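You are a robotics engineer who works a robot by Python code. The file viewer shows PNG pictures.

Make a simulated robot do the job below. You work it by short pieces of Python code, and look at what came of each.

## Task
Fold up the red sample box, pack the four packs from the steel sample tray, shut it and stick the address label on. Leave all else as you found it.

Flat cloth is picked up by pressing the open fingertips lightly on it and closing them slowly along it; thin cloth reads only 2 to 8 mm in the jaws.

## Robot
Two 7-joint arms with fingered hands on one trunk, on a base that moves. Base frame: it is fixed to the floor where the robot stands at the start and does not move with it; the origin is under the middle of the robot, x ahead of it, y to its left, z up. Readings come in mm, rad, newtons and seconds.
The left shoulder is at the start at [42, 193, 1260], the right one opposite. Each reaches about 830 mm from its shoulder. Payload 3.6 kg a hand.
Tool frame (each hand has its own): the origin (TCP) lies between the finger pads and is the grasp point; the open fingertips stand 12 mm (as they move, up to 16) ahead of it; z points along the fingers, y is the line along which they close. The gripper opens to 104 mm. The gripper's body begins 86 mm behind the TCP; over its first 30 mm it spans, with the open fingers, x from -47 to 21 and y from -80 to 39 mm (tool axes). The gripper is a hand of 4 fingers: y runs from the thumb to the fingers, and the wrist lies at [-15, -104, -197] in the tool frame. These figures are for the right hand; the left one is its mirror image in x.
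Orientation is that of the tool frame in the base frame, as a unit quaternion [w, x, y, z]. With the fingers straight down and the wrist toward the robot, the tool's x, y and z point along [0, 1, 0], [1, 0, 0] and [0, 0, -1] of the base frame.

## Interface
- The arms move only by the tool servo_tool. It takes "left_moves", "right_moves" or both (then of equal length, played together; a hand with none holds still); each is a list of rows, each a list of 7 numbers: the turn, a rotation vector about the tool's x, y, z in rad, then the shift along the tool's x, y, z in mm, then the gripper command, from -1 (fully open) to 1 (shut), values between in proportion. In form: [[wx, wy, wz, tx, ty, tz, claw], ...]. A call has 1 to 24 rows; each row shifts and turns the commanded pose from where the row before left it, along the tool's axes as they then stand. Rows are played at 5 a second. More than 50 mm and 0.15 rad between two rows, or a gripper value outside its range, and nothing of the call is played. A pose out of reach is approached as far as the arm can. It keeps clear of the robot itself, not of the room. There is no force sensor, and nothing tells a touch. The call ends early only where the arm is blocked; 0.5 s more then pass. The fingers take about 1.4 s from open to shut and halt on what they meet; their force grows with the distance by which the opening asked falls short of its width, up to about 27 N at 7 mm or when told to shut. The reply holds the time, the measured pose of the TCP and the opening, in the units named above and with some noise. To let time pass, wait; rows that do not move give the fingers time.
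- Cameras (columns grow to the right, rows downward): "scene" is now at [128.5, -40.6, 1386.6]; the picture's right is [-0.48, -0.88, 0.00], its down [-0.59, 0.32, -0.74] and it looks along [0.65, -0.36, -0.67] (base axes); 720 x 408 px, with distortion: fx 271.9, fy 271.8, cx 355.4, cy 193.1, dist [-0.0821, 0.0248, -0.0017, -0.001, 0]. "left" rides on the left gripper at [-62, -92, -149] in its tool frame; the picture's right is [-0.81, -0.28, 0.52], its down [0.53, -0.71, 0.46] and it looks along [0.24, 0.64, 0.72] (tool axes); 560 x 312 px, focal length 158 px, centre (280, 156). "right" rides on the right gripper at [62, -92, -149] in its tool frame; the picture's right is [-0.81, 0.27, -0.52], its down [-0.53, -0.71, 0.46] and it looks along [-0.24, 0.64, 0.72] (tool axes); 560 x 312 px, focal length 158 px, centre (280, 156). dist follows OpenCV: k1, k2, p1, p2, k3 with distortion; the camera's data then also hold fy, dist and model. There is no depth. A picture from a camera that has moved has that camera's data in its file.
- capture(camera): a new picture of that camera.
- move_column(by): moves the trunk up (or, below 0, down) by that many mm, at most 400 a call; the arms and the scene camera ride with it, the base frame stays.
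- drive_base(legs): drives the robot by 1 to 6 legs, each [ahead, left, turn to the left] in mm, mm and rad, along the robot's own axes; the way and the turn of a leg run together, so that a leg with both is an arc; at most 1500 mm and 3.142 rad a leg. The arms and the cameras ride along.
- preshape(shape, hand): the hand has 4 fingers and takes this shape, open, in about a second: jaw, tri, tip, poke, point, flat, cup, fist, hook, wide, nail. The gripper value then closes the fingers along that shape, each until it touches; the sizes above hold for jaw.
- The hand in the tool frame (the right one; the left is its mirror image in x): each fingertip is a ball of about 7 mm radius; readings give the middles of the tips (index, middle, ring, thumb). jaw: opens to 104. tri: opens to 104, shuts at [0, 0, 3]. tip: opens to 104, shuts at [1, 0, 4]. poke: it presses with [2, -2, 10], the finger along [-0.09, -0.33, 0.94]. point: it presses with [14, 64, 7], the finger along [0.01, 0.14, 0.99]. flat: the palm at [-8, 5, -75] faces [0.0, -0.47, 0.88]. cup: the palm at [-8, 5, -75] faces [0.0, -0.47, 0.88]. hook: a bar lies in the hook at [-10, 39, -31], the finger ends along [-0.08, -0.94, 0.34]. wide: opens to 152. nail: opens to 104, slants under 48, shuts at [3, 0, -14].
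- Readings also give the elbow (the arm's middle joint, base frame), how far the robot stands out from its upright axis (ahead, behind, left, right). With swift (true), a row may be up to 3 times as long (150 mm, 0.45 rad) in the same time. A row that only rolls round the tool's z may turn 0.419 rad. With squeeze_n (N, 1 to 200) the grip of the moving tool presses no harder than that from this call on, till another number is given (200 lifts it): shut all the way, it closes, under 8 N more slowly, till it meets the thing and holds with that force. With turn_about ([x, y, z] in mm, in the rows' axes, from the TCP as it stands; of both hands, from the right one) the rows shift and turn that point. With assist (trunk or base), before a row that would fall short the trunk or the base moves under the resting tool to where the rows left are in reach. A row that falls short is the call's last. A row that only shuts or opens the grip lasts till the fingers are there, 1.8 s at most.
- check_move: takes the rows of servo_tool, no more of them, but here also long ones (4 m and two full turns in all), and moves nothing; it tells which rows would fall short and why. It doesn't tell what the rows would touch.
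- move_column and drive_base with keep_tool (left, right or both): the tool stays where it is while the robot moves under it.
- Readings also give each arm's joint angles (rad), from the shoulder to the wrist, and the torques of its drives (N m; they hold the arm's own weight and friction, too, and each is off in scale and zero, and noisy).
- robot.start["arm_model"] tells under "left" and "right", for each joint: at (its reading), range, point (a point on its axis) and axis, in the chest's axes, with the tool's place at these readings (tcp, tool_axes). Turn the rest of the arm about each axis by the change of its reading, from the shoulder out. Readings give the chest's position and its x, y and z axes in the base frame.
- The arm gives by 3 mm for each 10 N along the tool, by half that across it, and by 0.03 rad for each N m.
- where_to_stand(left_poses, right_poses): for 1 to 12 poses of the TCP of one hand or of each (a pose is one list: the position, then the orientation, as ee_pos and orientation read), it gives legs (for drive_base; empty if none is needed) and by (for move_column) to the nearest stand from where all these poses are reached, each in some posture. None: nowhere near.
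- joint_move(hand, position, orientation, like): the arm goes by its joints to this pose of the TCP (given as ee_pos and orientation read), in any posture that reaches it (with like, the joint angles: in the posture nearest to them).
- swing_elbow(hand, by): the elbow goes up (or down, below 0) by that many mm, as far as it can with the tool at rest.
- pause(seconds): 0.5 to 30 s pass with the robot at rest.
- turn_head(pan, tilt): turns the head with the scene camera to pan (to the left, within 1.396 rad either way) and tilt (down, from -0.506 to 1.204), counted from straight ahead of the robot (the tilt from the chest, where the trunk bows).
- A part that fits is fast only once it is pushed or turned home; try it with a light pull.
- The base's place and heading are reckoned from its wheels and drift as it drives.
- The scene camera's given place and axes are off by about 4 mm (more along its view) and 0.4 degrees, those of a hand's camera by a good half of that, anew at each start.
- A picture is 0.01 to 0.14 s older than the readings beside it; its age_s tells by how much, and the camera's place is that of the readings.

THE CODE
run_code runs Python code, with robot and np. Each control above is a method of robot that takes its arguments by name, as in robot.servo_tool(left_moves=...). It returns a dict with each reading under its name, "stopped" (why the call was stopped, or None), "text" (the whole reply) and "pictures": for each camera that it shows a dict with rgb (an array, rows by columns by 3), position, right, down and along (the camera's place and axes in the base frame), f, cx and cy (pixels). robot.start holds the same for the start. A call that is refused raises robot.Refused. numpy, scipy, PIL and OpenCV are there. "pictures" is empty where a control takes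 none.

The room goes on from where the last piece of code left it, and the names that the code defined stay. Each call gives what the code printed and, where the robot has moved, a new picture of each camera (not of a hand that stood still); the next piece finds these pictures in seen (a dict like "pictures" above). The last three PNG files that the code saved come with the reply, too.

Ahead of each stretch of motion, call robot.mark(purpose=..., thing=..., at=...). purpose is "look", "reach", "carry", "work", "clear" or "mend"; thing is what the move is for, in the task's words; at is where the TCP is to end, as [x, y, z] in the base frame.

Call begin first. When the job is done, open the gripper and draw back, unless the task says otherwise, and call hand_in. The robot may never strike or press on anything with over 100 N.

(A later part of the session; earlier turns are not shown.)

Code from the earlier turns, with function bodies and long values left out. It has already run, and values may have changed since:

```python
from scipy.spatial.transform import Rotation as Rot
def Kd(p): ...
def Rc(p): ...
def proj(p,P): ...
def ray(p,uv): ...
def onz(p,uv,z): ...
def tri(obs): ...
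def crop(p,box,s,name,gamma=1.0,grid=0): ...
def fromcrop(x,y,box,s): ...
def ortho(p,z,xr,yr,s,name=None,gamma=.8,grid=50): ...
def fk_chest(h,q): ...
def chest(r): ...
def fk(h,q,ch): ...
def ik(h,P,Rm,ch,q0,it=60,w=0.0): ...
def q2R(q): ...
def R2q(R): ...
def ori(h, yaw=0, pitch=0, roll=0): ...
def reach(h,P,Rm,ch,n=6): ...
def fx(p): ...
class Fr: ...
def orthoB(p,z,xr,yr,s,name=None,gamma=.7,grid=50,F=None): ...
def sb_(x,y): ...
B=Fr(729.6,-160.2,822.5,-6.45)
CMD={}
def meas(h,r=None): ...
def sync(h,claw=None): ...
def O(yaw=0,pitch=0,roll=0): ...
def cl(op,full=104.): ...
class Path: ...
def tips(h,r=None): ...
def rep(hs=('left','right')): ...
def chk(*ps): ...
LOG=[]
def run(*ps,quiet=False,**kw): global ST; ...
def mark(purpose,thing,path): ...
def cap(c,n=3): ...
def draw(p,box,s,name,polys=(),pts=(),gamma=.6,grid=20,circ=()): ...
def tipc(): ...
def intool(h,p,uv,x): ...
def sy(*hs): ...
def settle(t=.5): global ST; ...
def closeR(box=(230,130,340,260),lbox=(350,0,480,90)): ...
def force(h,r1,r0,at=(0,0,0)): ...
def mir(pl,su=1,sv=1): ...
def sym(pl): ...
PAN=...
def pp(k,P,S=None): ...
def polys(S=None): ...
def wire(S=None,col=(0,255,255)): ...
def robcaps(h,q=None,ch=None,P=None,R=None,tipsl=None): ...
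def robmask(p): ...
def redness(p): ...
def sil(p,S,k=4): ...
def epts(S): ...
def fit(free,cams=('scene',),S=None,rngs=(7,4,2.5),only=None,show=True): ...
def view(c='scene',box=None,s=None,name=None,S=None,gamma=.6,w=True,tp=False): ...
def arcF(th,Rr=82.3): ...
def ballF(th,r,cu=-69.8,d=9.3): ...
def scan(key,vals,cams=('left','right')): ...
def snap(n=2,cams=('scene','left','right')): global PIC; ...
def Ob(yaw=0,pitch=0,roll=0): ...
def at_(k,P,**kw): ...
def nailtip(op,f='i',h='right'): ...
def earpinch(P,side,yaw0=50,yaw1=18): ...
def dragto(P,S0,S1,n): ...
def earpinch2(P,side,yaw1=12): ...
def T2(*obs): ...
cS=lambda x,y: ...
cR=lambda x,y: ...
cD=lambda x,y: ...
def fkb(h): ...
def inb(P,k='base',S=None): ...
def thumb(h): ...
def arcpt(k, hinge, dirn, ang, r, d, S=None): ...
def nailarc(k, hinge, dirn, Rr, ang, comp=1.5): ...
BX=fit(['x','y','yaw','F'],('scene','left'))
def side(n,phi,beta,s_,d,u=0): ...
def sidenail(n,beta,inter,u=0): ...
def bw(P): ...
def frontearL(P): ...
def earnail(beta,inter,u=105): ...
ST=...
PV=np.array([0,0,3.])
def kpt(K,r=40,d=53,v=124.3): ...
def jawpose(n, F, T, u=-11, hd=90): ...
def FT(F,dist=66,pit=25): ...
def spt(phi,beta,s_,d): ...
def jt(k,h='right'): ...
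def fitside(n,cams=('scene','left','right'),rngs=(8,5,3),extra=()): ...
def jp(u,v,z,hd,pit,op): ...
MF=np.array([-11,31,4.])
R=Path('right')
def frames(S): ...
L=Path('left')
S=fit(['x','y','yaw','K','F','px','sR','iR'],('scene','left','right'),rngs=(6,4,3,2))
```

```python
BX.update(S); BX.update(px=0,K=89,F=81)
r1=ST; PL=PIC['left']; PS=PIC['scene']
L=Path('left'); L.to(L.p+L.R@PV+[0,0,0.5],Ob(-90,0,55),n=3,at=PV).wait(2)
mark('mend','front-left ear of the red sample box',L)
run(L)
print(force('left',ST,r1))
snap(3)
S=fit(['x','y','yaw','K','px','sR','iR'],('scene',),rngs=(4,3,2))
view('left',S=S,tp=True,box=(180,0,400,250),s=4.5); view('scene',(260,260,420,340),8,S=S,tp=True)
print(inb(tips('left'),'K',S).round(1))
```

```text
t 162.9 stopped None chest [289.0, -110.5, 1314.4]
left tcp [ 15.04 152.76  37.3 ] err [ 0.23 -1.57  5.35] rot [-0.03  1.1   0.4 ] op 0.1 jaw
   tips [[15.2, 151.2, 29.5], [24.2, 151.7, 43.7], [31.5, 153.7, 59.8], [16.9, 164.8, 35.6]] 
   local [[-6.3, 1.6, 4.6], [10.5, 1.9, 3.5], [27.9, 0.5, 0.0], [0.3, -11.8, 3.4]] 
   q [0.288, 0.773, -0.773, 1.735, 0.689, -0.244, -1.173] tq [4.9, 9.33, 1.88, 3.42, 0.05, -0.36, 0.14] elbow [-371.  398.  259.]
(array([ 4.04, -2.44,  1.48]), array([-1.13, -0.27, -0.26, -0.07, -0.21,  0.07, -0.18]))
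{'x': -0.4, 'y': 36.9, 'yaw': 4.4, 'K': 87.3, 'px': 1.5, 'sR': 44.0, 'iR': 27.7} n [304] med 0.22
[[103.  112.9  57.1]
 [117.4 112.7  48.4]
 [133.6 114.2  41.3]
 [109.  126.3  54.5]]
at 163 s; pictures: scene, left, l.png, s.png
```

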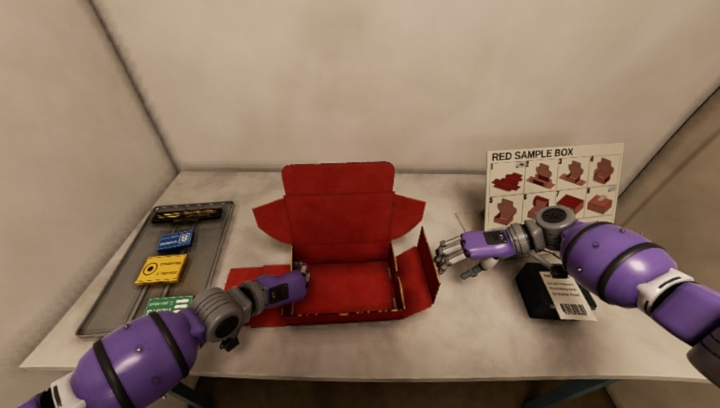

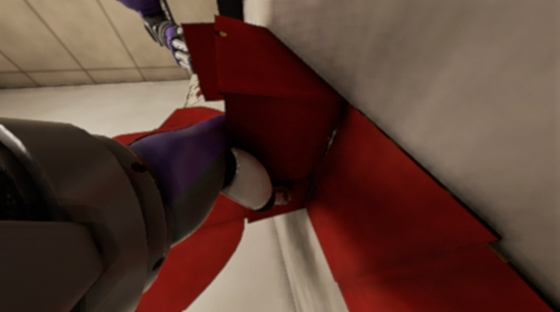

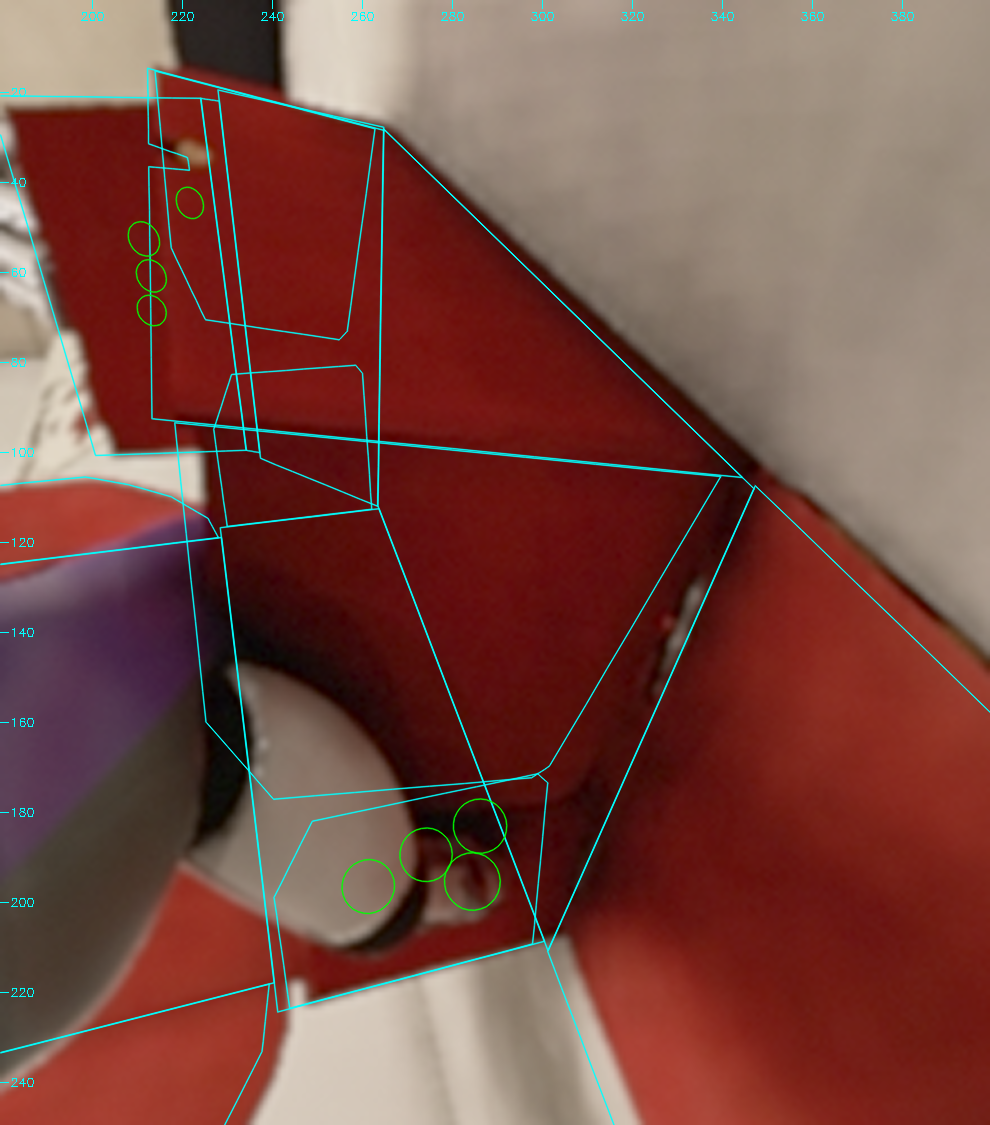

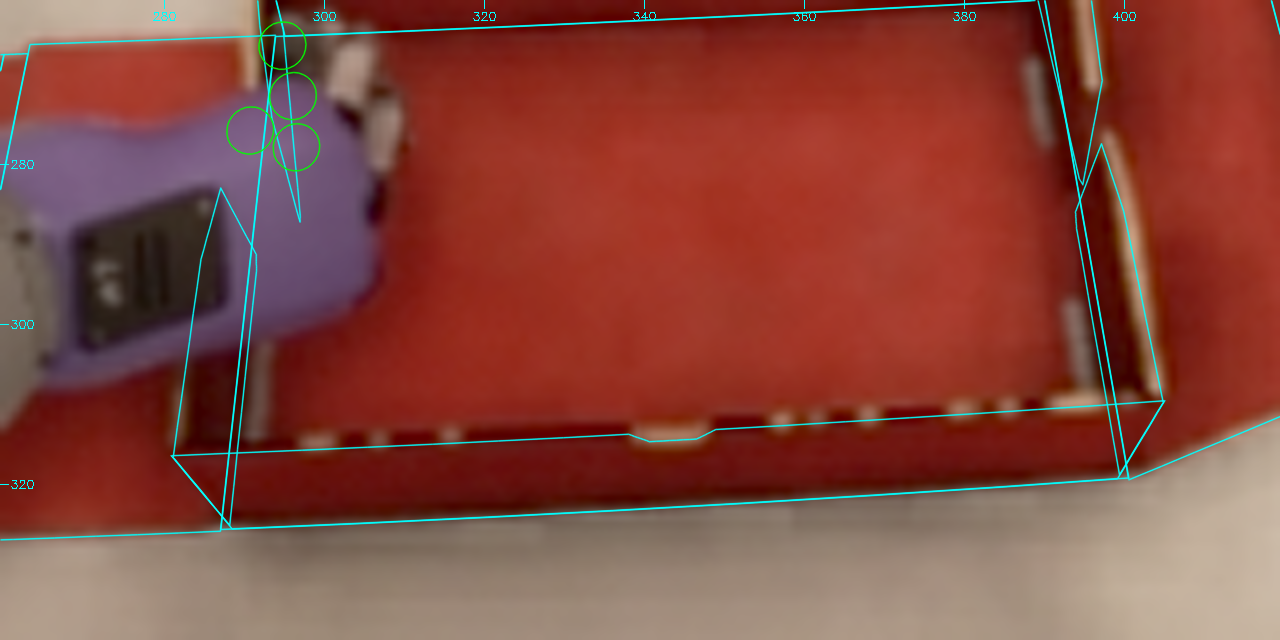

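```python
BX.update(x=0.0,y=36.9,yaw=4.5,K=88,px=0,F=81,sR=44,bR=20,iR=28)
R=Path('right'); L=Path('left')
pts=[spt(*a) for a in ((46,56,40,11),(52,70,40,10),(60,80,40,9),(70,87,41,8.5),(80,91,42,8.3),(88,94,44,8.3))]
print(np.round(pts))
for F,hd in zip(pts,(86,88,90,90,90,90)):
    R.to(*jawpose('R',*FT(F,65,26),u=-6,hd=hd),n=1)
R.to(*jawpose('R',(75,88),(137.5,63),u=-6),n=1).to(*jawpose('R',(72.5,81),(137.5,58),u=-6),n=1).wait(2)
for kk in R.k: print(np.round(jt(kk)).tolist())
r1=ST
if 'every row' in chk(L,R):
    mark('work','right side wall of the red sample box',R)
    run(L,R,squeeze_n=200)
    snap(3); BX.update(sR=90,bR=45,iR=58)
    S=fit(['x','y','yaw','K'],('scene',),rngs=(6,4,3),only=['F','sL','iL','lid','tuck','dL','dR','K'])
    view('scene',(320,220,440,340),10,S=S,tp=True); view('right',S=S,tp=True,box=(140,40,460,290),s=4)
    print(inb(tips('right'),S=S).round(1))
```

```text
[[190. 108.]
 [166. 111.]
 [143. 111.]
 [119. 108.]
 [ 98. 102.]
 [ 81.  94.]]
[[7.0, -190.0, 107.0], [-8.0, -249.0, 80.0]]
[[6.0, -167.0, 111.0], [-7.0, -225.0, 84.0]]
[[5.0, -143.0, 110.0], [-6.0, -202.0, 83.0]]
[[5.0, -119.0, 107.0], [-6.0, -178.0, 80.0]]
[[5.0, -98.0, 101.0], [-6.0, -157.0, 74.0]]
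[[5.0, -81.0, 93.0], [-6.0, -140.0, 66.0]]
[[5.0, -75.0, 87.0], [-6.0, -138.0, 64.0]]
[[5.0, -72.0, 80.0], [-6.0, -138.0, 59.0]]
[[5.0, -72.0, 80.0], [-6.0, -138.0, 59.0]]
[[5.0, -72.0, 80.0], [-6.0, -138.0, 59.0]]
check 10 : every row is in reach
left fingertips at the last pose, as now bent (base frame): [[761.0, -10.0, 850.0], [770.0, -12.0, 864.0], [777.0, -11.0, 880.0], [764.0, 3.0, 855.0]]
right fingertips at the last pose, as now bent (base frame): [[720.0, -199.0, 904.0], [737.0, -200.0, 904.0], [754.0, -201.0, 908.0], [724.0, -261.0, 884.0]]
t 165.0 stopped None chest [286.9, -109.1, 1316.1]
left tcp [ 14.56 152.5   37.2 ] err [-0.25 -1.82  5.25] rot [-0.02  1.    0.4 ] op 0.1 jaw
   tips [[14.7, 150.9, 29.4], [22.9, 151.6, 43.9], [30.9, 153.4, 59.8], [15.2, 162.6, 34.4]] 
   local [[-6.3, 1.6, 4.6], [10.2, 1.6, 2.7], [27.9, 0.5, 0.0], [-1.4, -10.0, 2.9]] 
   q [0.284, 0.77, -0.773, 1.731, 0.686, -0.243, -1.173] tq [5.41, 9.09, 2.58, 3.56, 0.02, -0.05, 0.15] elbow [-375.  396.  260.]
right tcp [  2.27 -70.79  73.9 ] err [-0.09 -1.21 -0.09] rot [0.2  0.08 0.22] op 54.0 jaw
   tips [[-6.4, -38.4, 81.1], [10.4, -35.0, 81.7], [28.1, -35.7, 86.0], [5.2, -102.9, 59.9]] 
   local [[6.0, 33.5, 4.3], [-11.0, 35.6, 4.4], [-28.6, 35.0, -0.4], [-0.3, -35.1, 2.3]] 
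   q [0.927, 0.635, -1.134, 1.22, 2.072, -1.052, -1.546] tq [9.25, 4.95, 3.34, 4.08, 0.59, -0.05, 0.08] elbow [-219. -352.  314.]
{'x': -0.5, 'y': 37.2, 'yaw': 4.0, 'K': 88.2} n [185] med 0.33
[[ -11.2  -74.7   79.7]
 [   5.8  -72.5   80.3]
 [  23.4  -74.5   84.6]
 [  -4.1 -140.    58.6]]
at 165 s; pictures: scene, right, s.png, r.png
```

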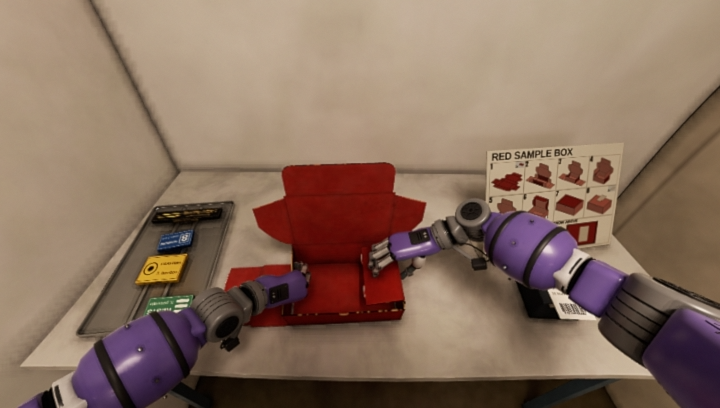

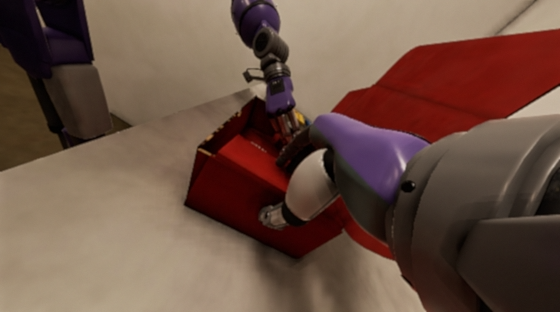

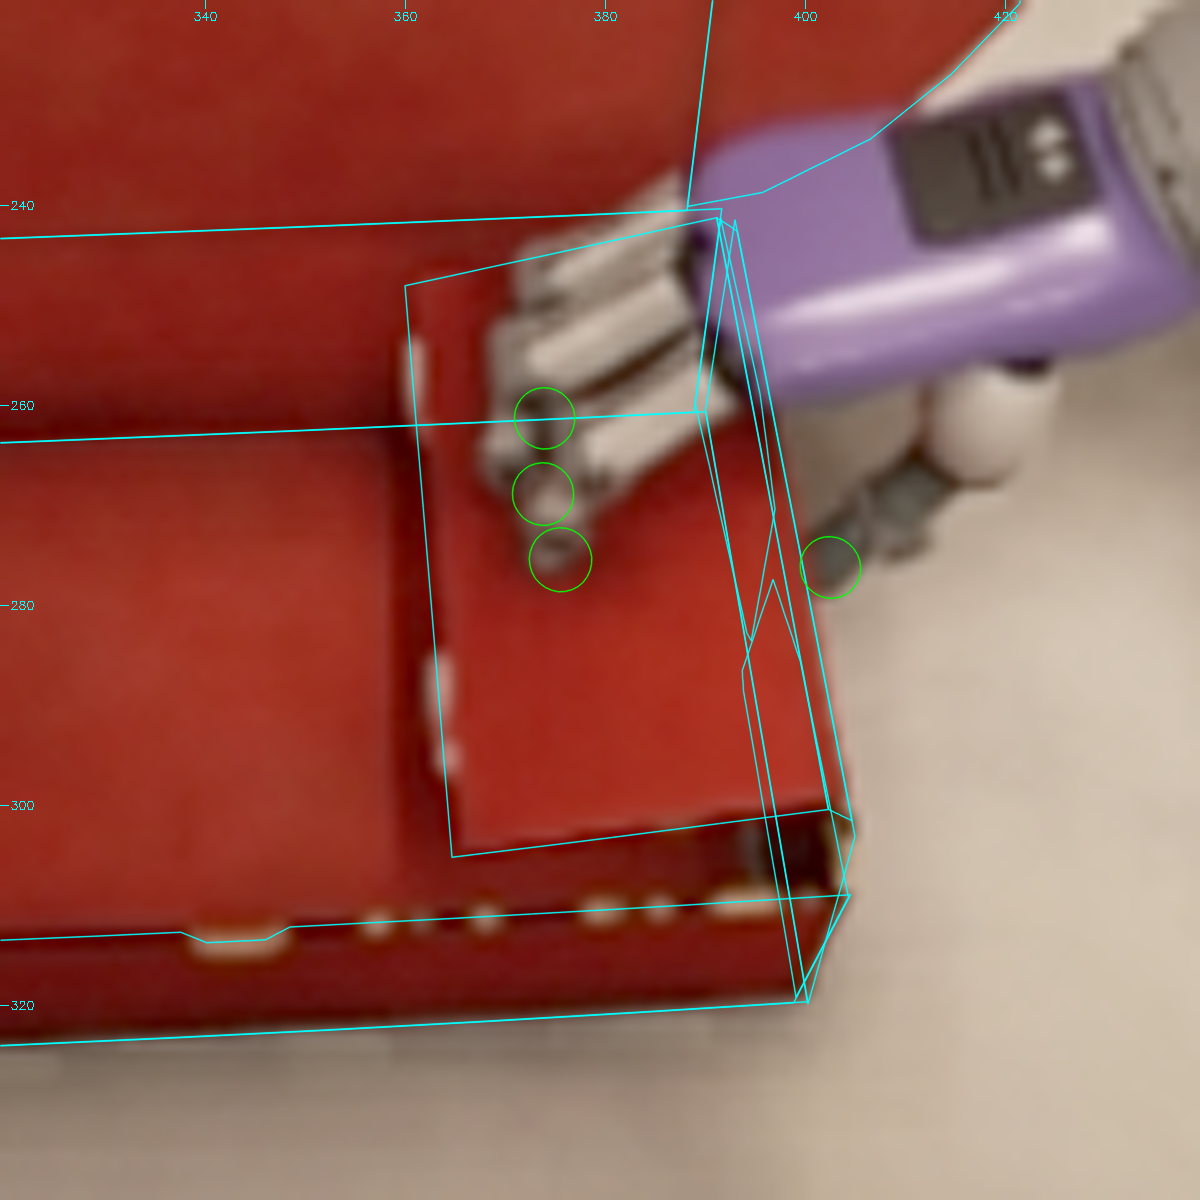

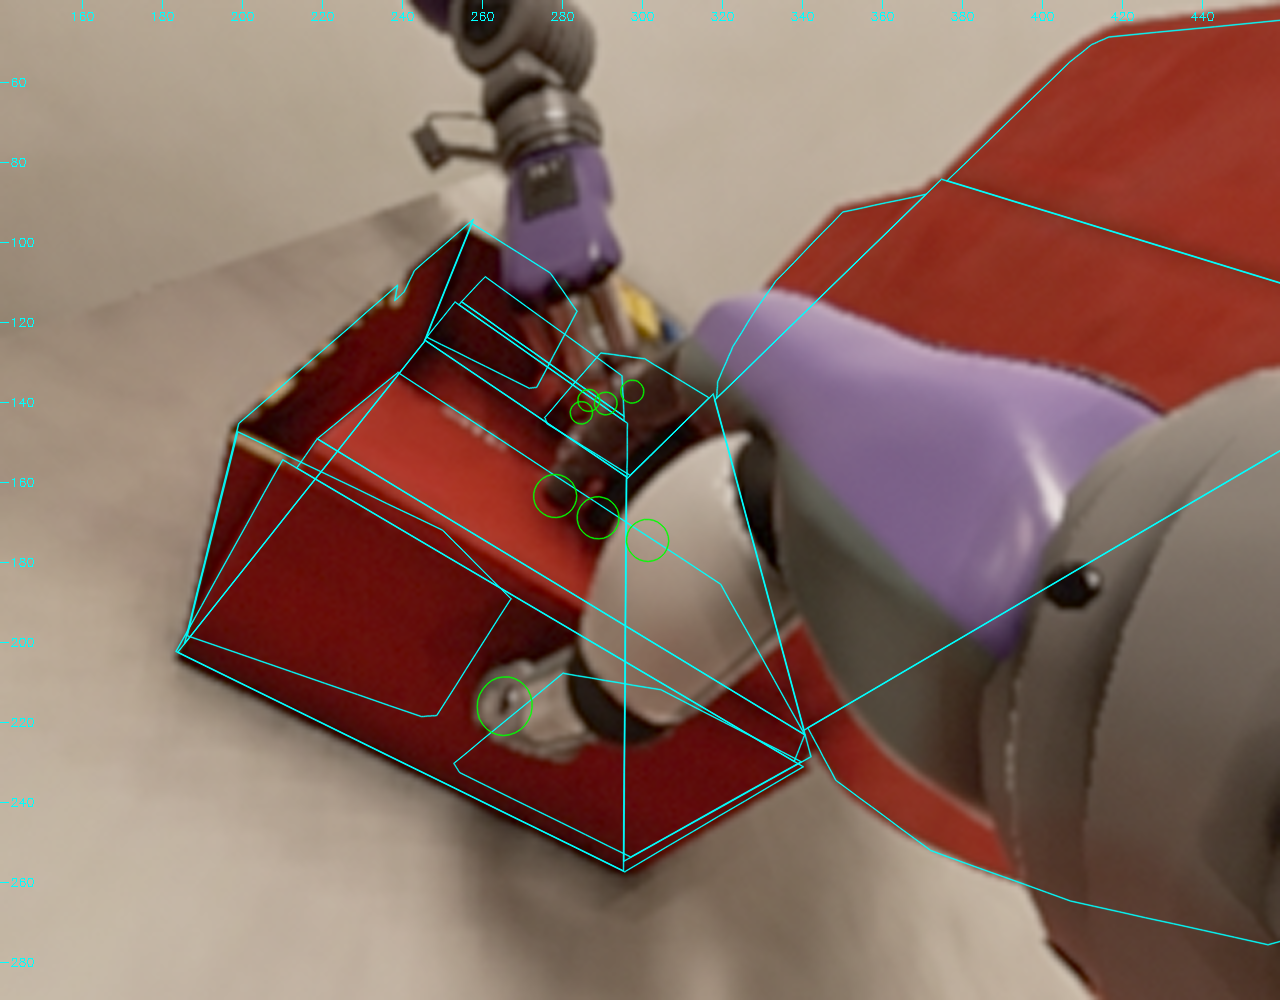

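```python
BX.update(S)
def err(h): return (meas(h)[0]+B.w(fkb(h)))/2@B.R-CMD[h][0]@B.R
steps=[[((71,73),(138,53)),((71,65),(138,47))],[((73,57),(138,42)),((77,49),(138,37))],[((83,42),(138,33)),((90,36),(138,29))]]
for st in steps:
    R=Path('right')
    for F,T in st: R.to(*jawpose('R',F,T,u=-6),n=1)
    mark('work','right inner wall of the red sample box',R)
    ok=run(R,quiet=True); e=err('right'); print(e.round(1),ST['right_opening'],inb(tips('right')).round(1).tolist())
    if not ok or e[2]>5.5: break
snap(3); BX.update(sR=90,bR=60,iR=75)
S=fit(['x','y','yaw','K'],('scene',),rngs=(6,4,3),only=['F','sL','iL','lid','tuck','dL','dR','K'])
view('scene',(320,220,440,340),10,S=S,tp=True); view('right',S=S,tp=True,box=(140,40,460,290),s=4)
```

```text
[-0.6  0.1  2.2] 55.3 [[-13.0, -70.9, 67.6], [4.2, -71.2, 67.6], [22.4, -72.1, 71.3], [-6.0, -139.5, 49.1]]
[0.4 0.8 4.4] 47.4 [[-11.8, -77.0, 52.7], [4.9, -75.6, 54.9], [22.6, -79.2, 55.8], [-5.1, -136.4, 42.3]]
[ 2.2  4.  11.2] 46.0 [[-9.3, -79.3, 48.3], [7.3, -77.9, 47.9], [24.3, -80.5, 51.7], [-3.2, -136.9, 40.8]]
{'x': 0.2, 'y': 36.9, 'yaw': 4.0, 'K': 88.1} n [181] med 0.3
at 168 s; pictures: scene, right, s.png, r.png
```

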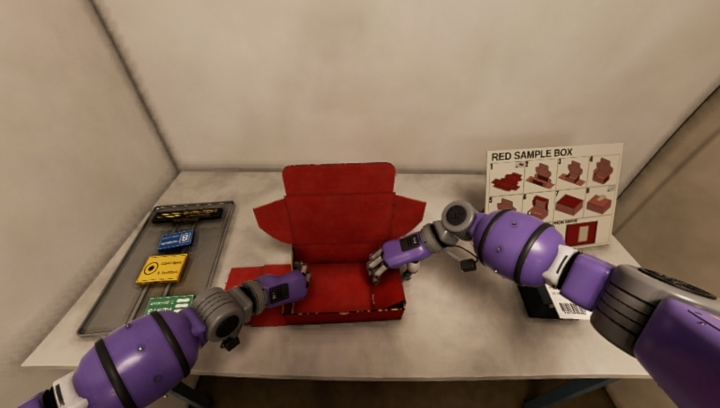

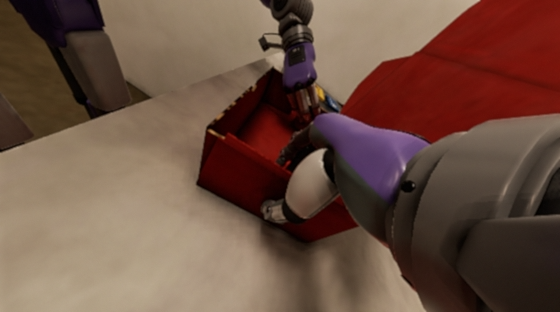

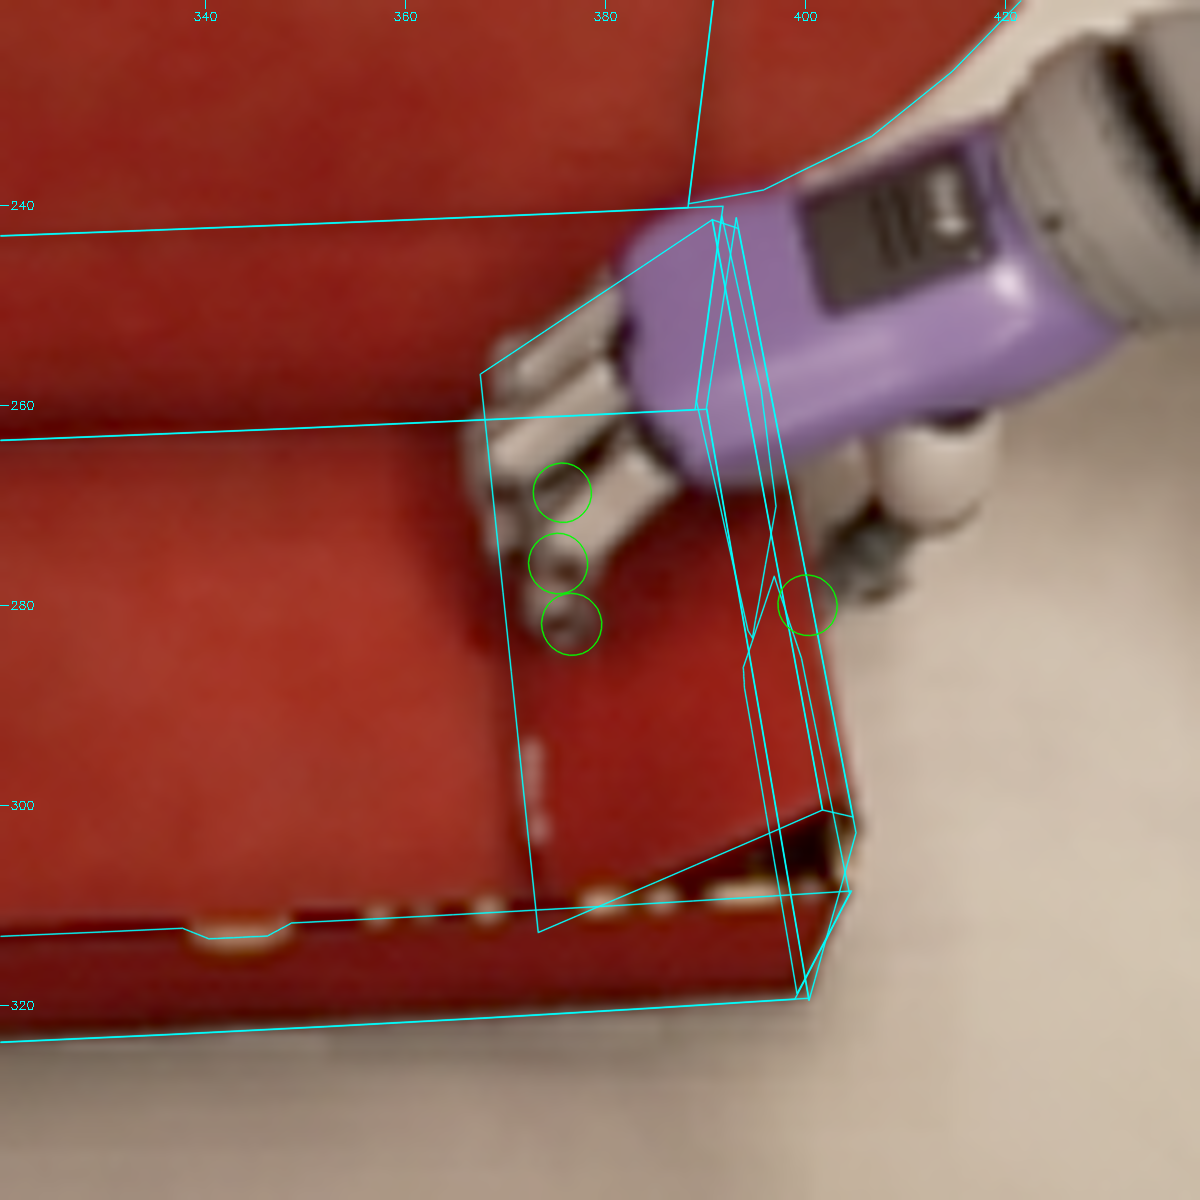

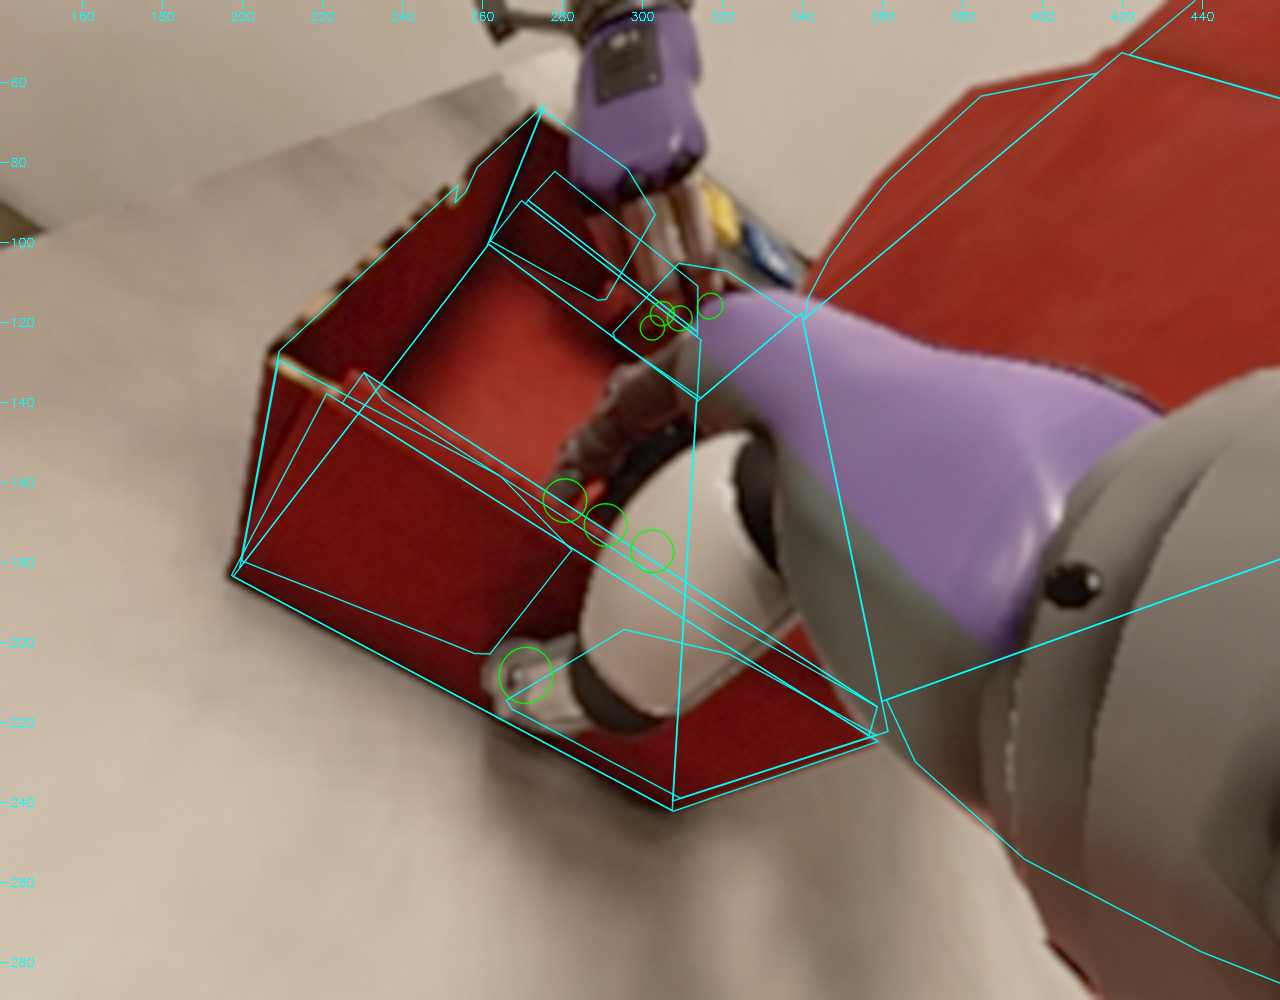

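```python
BX.update(S)
Rw,_=frames(BX)['base']
R=Path('right'); R.to(*jawpose('R',(79,45),(138,35),u=-6),n=2)
L=Path('left'); L.wait(1).to(c=cl(22),n=1).wait(2)
for d in ((4,0,-2.5),(4,0,-2),(4.5,0,-2)): L.by(Rw@np.array(d,float),n=1)
L.wait(1)
if 'every row' in chk(L,R):
    mark('mend','front wall of the red sample box',L)
    run(L,R)
    snap(3); BX.update(F=87,K=84)
    S=fit(['x','y','yaw','K'],('scene',),rngs=(6,4,3),only=['F','sL','iL','lid','tuck','dL','dR','K'])
    view('left',S=S,tp=True,box=(180,0,400,250),s=4.5); view('scene',(260,220,420,340),8,S=S,tp=True); view('right',S=S,tp=True,box=(170,50,400,260),s=5)
    print(inb(tips('left'),'K',S).round(1),inb(tips('right'),S=S).round(1))
```

```text
check 8 : every row is in reach
left fingertips at the last pose, as now bent (base frame): [[774.0, -11.0, 843.0], [782.0, -12.0, 857.0], [790.0, -11.0, 873.0], [776.0, 0.0, 848.0]]
right fingertips at the last pose, as now bent (base frame): [[720.0, -203.0, 870.0], [737.0, -202.0, 870.0], [753.0, -207.0, 873.0], [723.0, -260.0, 862.0]]
t 169.7 stopped None chest [287.1, -110.1, 1315.7]
left tcp [ 26.95 154.2   31.6 ] err [-0.33 -1.02  6.15] rot [-0.01  1.36  0.3 ] op 26.8 jaw
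   tips [[28.7, 136.7, 24.6], [38.4, 137.3, 37.9], [44.9, 137.9, 54.2], [27.0, 177.0, 30.0]] 
   local [[-5.5, 17.6, 4.3], [11.0, 17.8, 4.2], [28.0, 17.8, -0.1], [-0.1, -22.7, 2.6]] 
   q [0.358, 0.77, -0.841, 1.669, 0.733, -0.211, -1.18] tq [4.78, 9.39, 1.61, 2.39, -0.03, -0.34, 0.03] elbow [-357.  398.  260.]
right tcp [  4.2  -72.79  48.4 ] err [ 2.31 -0.32  3.78] rot [ 0.15 -0.17  0.47] op 45.9 jaw
   tips [[-4.4, -42.4, 49.8], [12.0, -39.8, 49.3], [29.2, -41.2, 53.2], [5.5, -100.0, 40.3]] 
   local [[6.2, 30.8, 3.9], [-10.4, 32.0, 4.6], [-27.4, 29.9, 0.4], [0.9, -28.2, 3.4]] 
   q [0.969, 0.611, -1.225, 1.237, 1.895, -0.99, -1.408] tq [9.76, 4.59, 3.33, 2.81, 0.03, 0.43, 0.09] elbow [-208. -344.  317.]
{'x': -0.3, 'y': 37.1, 'yaw': 4.1, 'K': 78.4} n [188] med 0.54
[[ 94.   97.3  48.6]
 [109.1  97.3  41.8]
 [126.3  97.4  38.5]
 [ 99.5 137.7  48.5]] [[  -9.8  -78.8   48.3]
 [   6.8  -77.4   47.8]
 [  23.8  -80.1   51.7]
 [  -4.  -137.    39. ]]
at 170 s; pictures: scene, left, l.png, s.png, r.png
```

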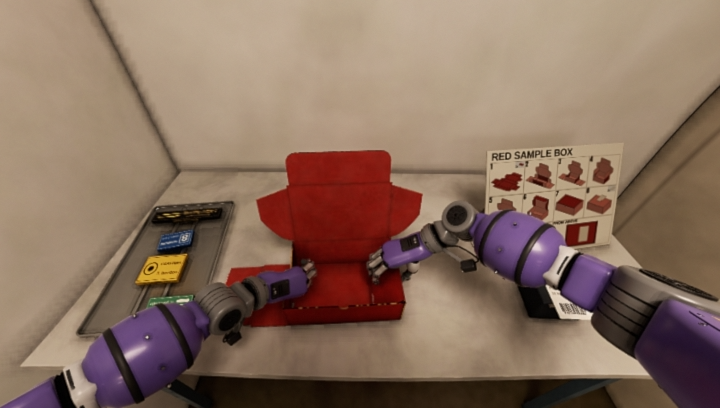

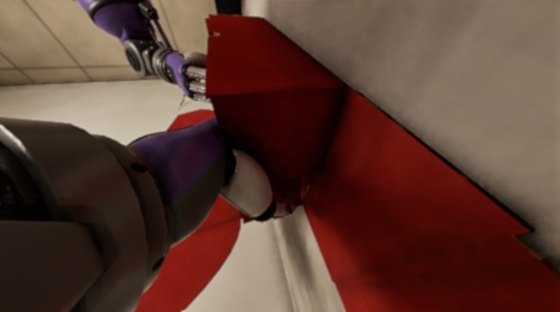

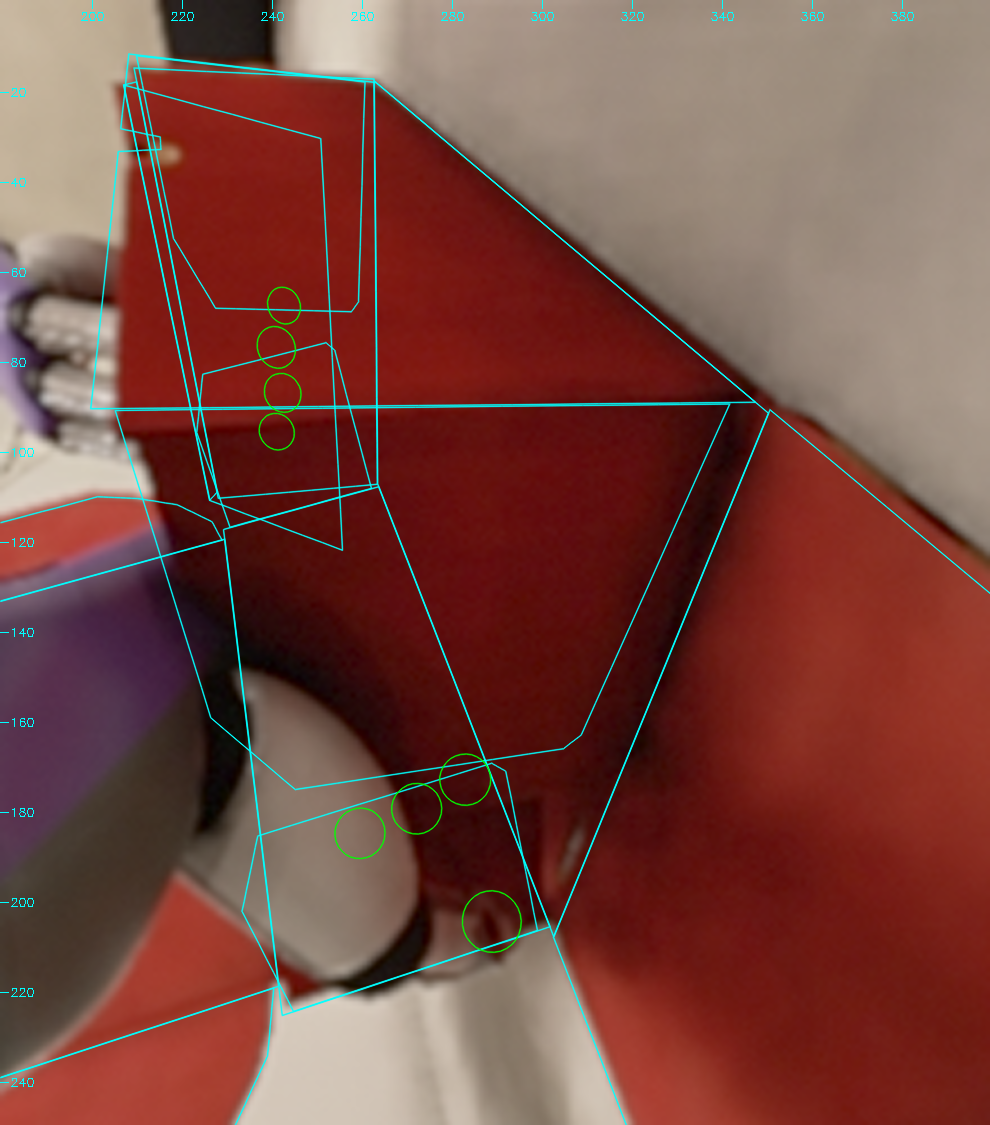

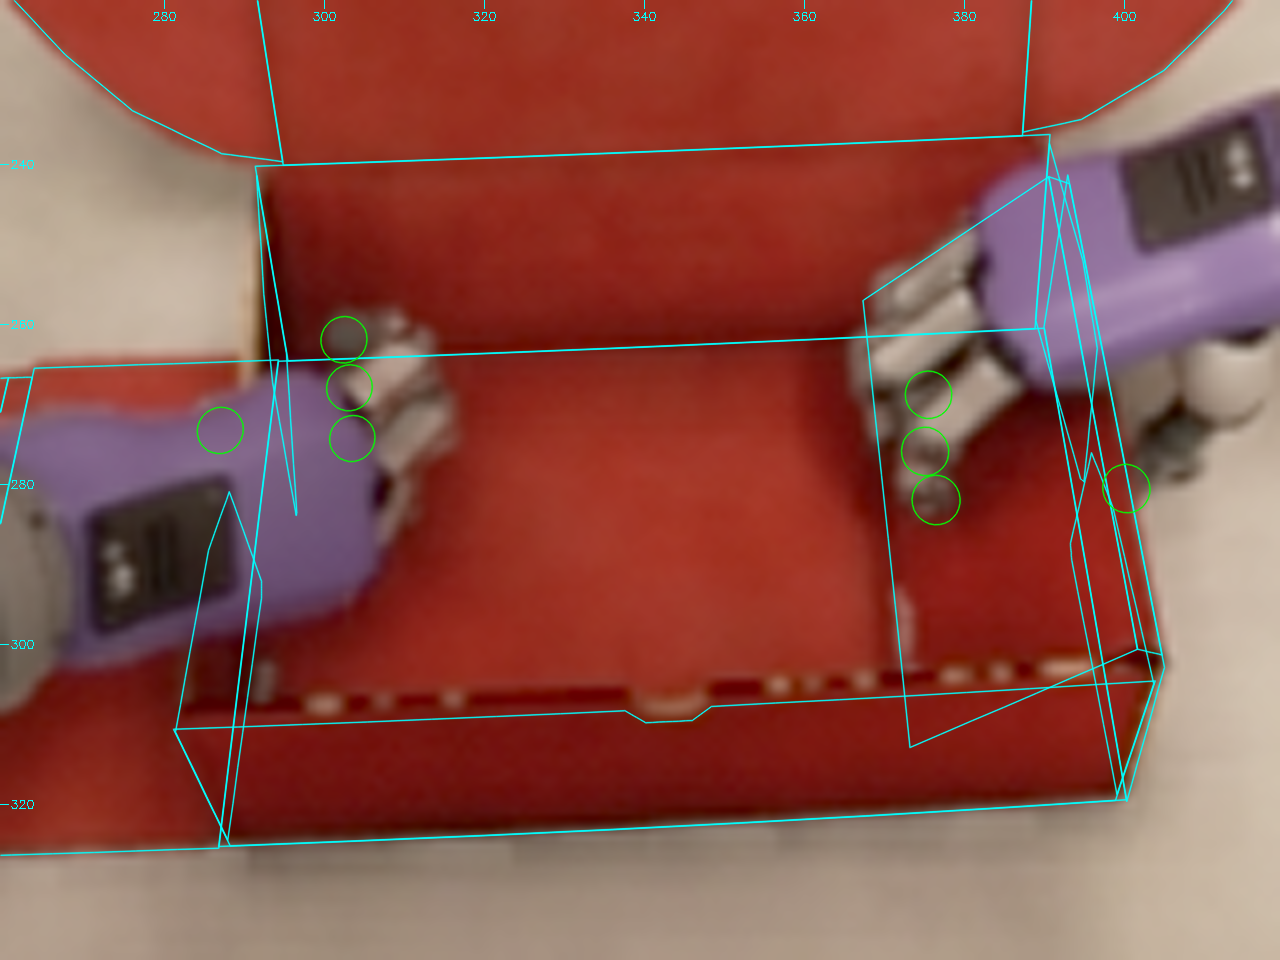

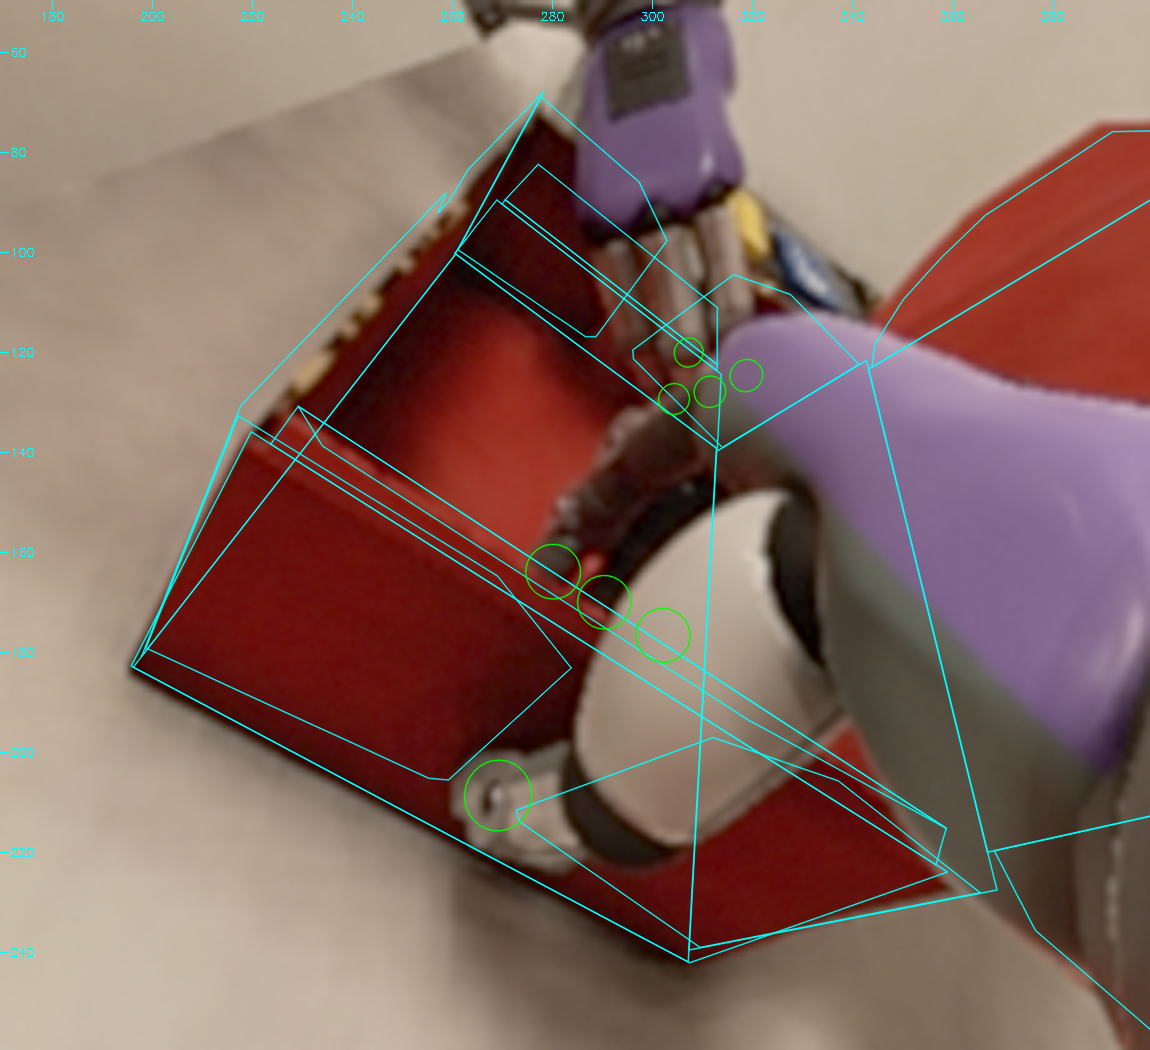

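```python
BX.update(S); BX.update(F=90)
PE=np.array([-10,-6,-89.])
L=Path('left'); L.to(c=1,n=1).wait(1)
p0=L.p+L.R@PV
for f in (.3,.65,1.): L.to(p0+Rw@np.array([-4.5,1,-10.5])*f,Ob(-90,0,55-7.5*f),n=1,at=PV)
L.wait(2)
print([(k[0]+k[1]@PE).round(1) for k in L.k])
if 'every row' in chk(L):
    mark('mend','rear wall of the red sample box',L)
    run(L,squeeze_n=20)
    snap(3); BX.update(F=90,K=86)
    S=fit(['x','y','yaw','K','lid'],('scene',),rngs=(8,6,4,3),only=['F','sL','iL','lid','tuck','dL','dR','K'])
    view('scene',(230,140,450,340),6,S=S,tp=True); view('right',S=S,tp=True,box=(170,50,400,260),s=5)
    print(inb(tips('left'),'K',S).round(1),inb(tips('right'),S=S).round(1),err('right'),ST['right_opening'])
```

```text
[array([-51.6, 154.8,  68.3]), array([-51.6, 154.8,  68.3]), array([-51.2, 156. ,  68.3]), array([-50.5, 156.4,  68.2]), array([-49.7, 156.8,  68. ]), array([-49.7, 156.8,  68. ]), array([-49.7, 156.8,  68. ])]
check 7 : every row is in reach
left fingertips at the last pose, as now bent (base frame): [[768.0, -26.0, 833.0], [779.0, -27.0, 846.0], [788.0, -27.0, 861.0], [773.0, 15.0, 838.0]]
t 172.8 stopped None chest [285.7, -110.8, 1314.7]
left tcp [ 24.18 155.5   27.  ] err [ 1.23 -0.48 11.74] rot [-0.2  -1.19  0.22] op 0.2 jaw
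   tips [[22.0, 155.5, 19.3], [32.9, 155.8, 34.0], [42.6, 156.9, 47.9], [25.0, 168.5, 28.5]] 
   local [[-7.2, -0.2, 3.4], [11.0, 0.4, 1.9], [27.9, 0.1, 0.1], [2.4, -12.9, 0.3]] 
   q [0.471, 0.817, -0.967, 1.655, 0.857, -0.236, -1.159] tq [0.9, 10.44, 0.0, -1.12, 0.56, -2.76, 0.47] elbow [-337.  405.  277.]
{'x': 0.2, 'y': 36.9, 'yaw': 4.3, 'K': 81.7, 'lid': -4.9} n [160] med 0.17
[[ 90.7 116.7  52.5]
 [106.8 116.2  43.8]
 [122.  116.6  36.1]
 [100.4 129.5  49.8]] [[ -10.6  -80.2   47.9]
 [   6.3  -80.1   48.6]
 [  23.   -81.7   51.3]
 [  -4.2 -137.1   40. ]] [ 1.28 -1.68  2.93] 45.6
at 173 s; pictures: scene, left, s.png, r.png
```

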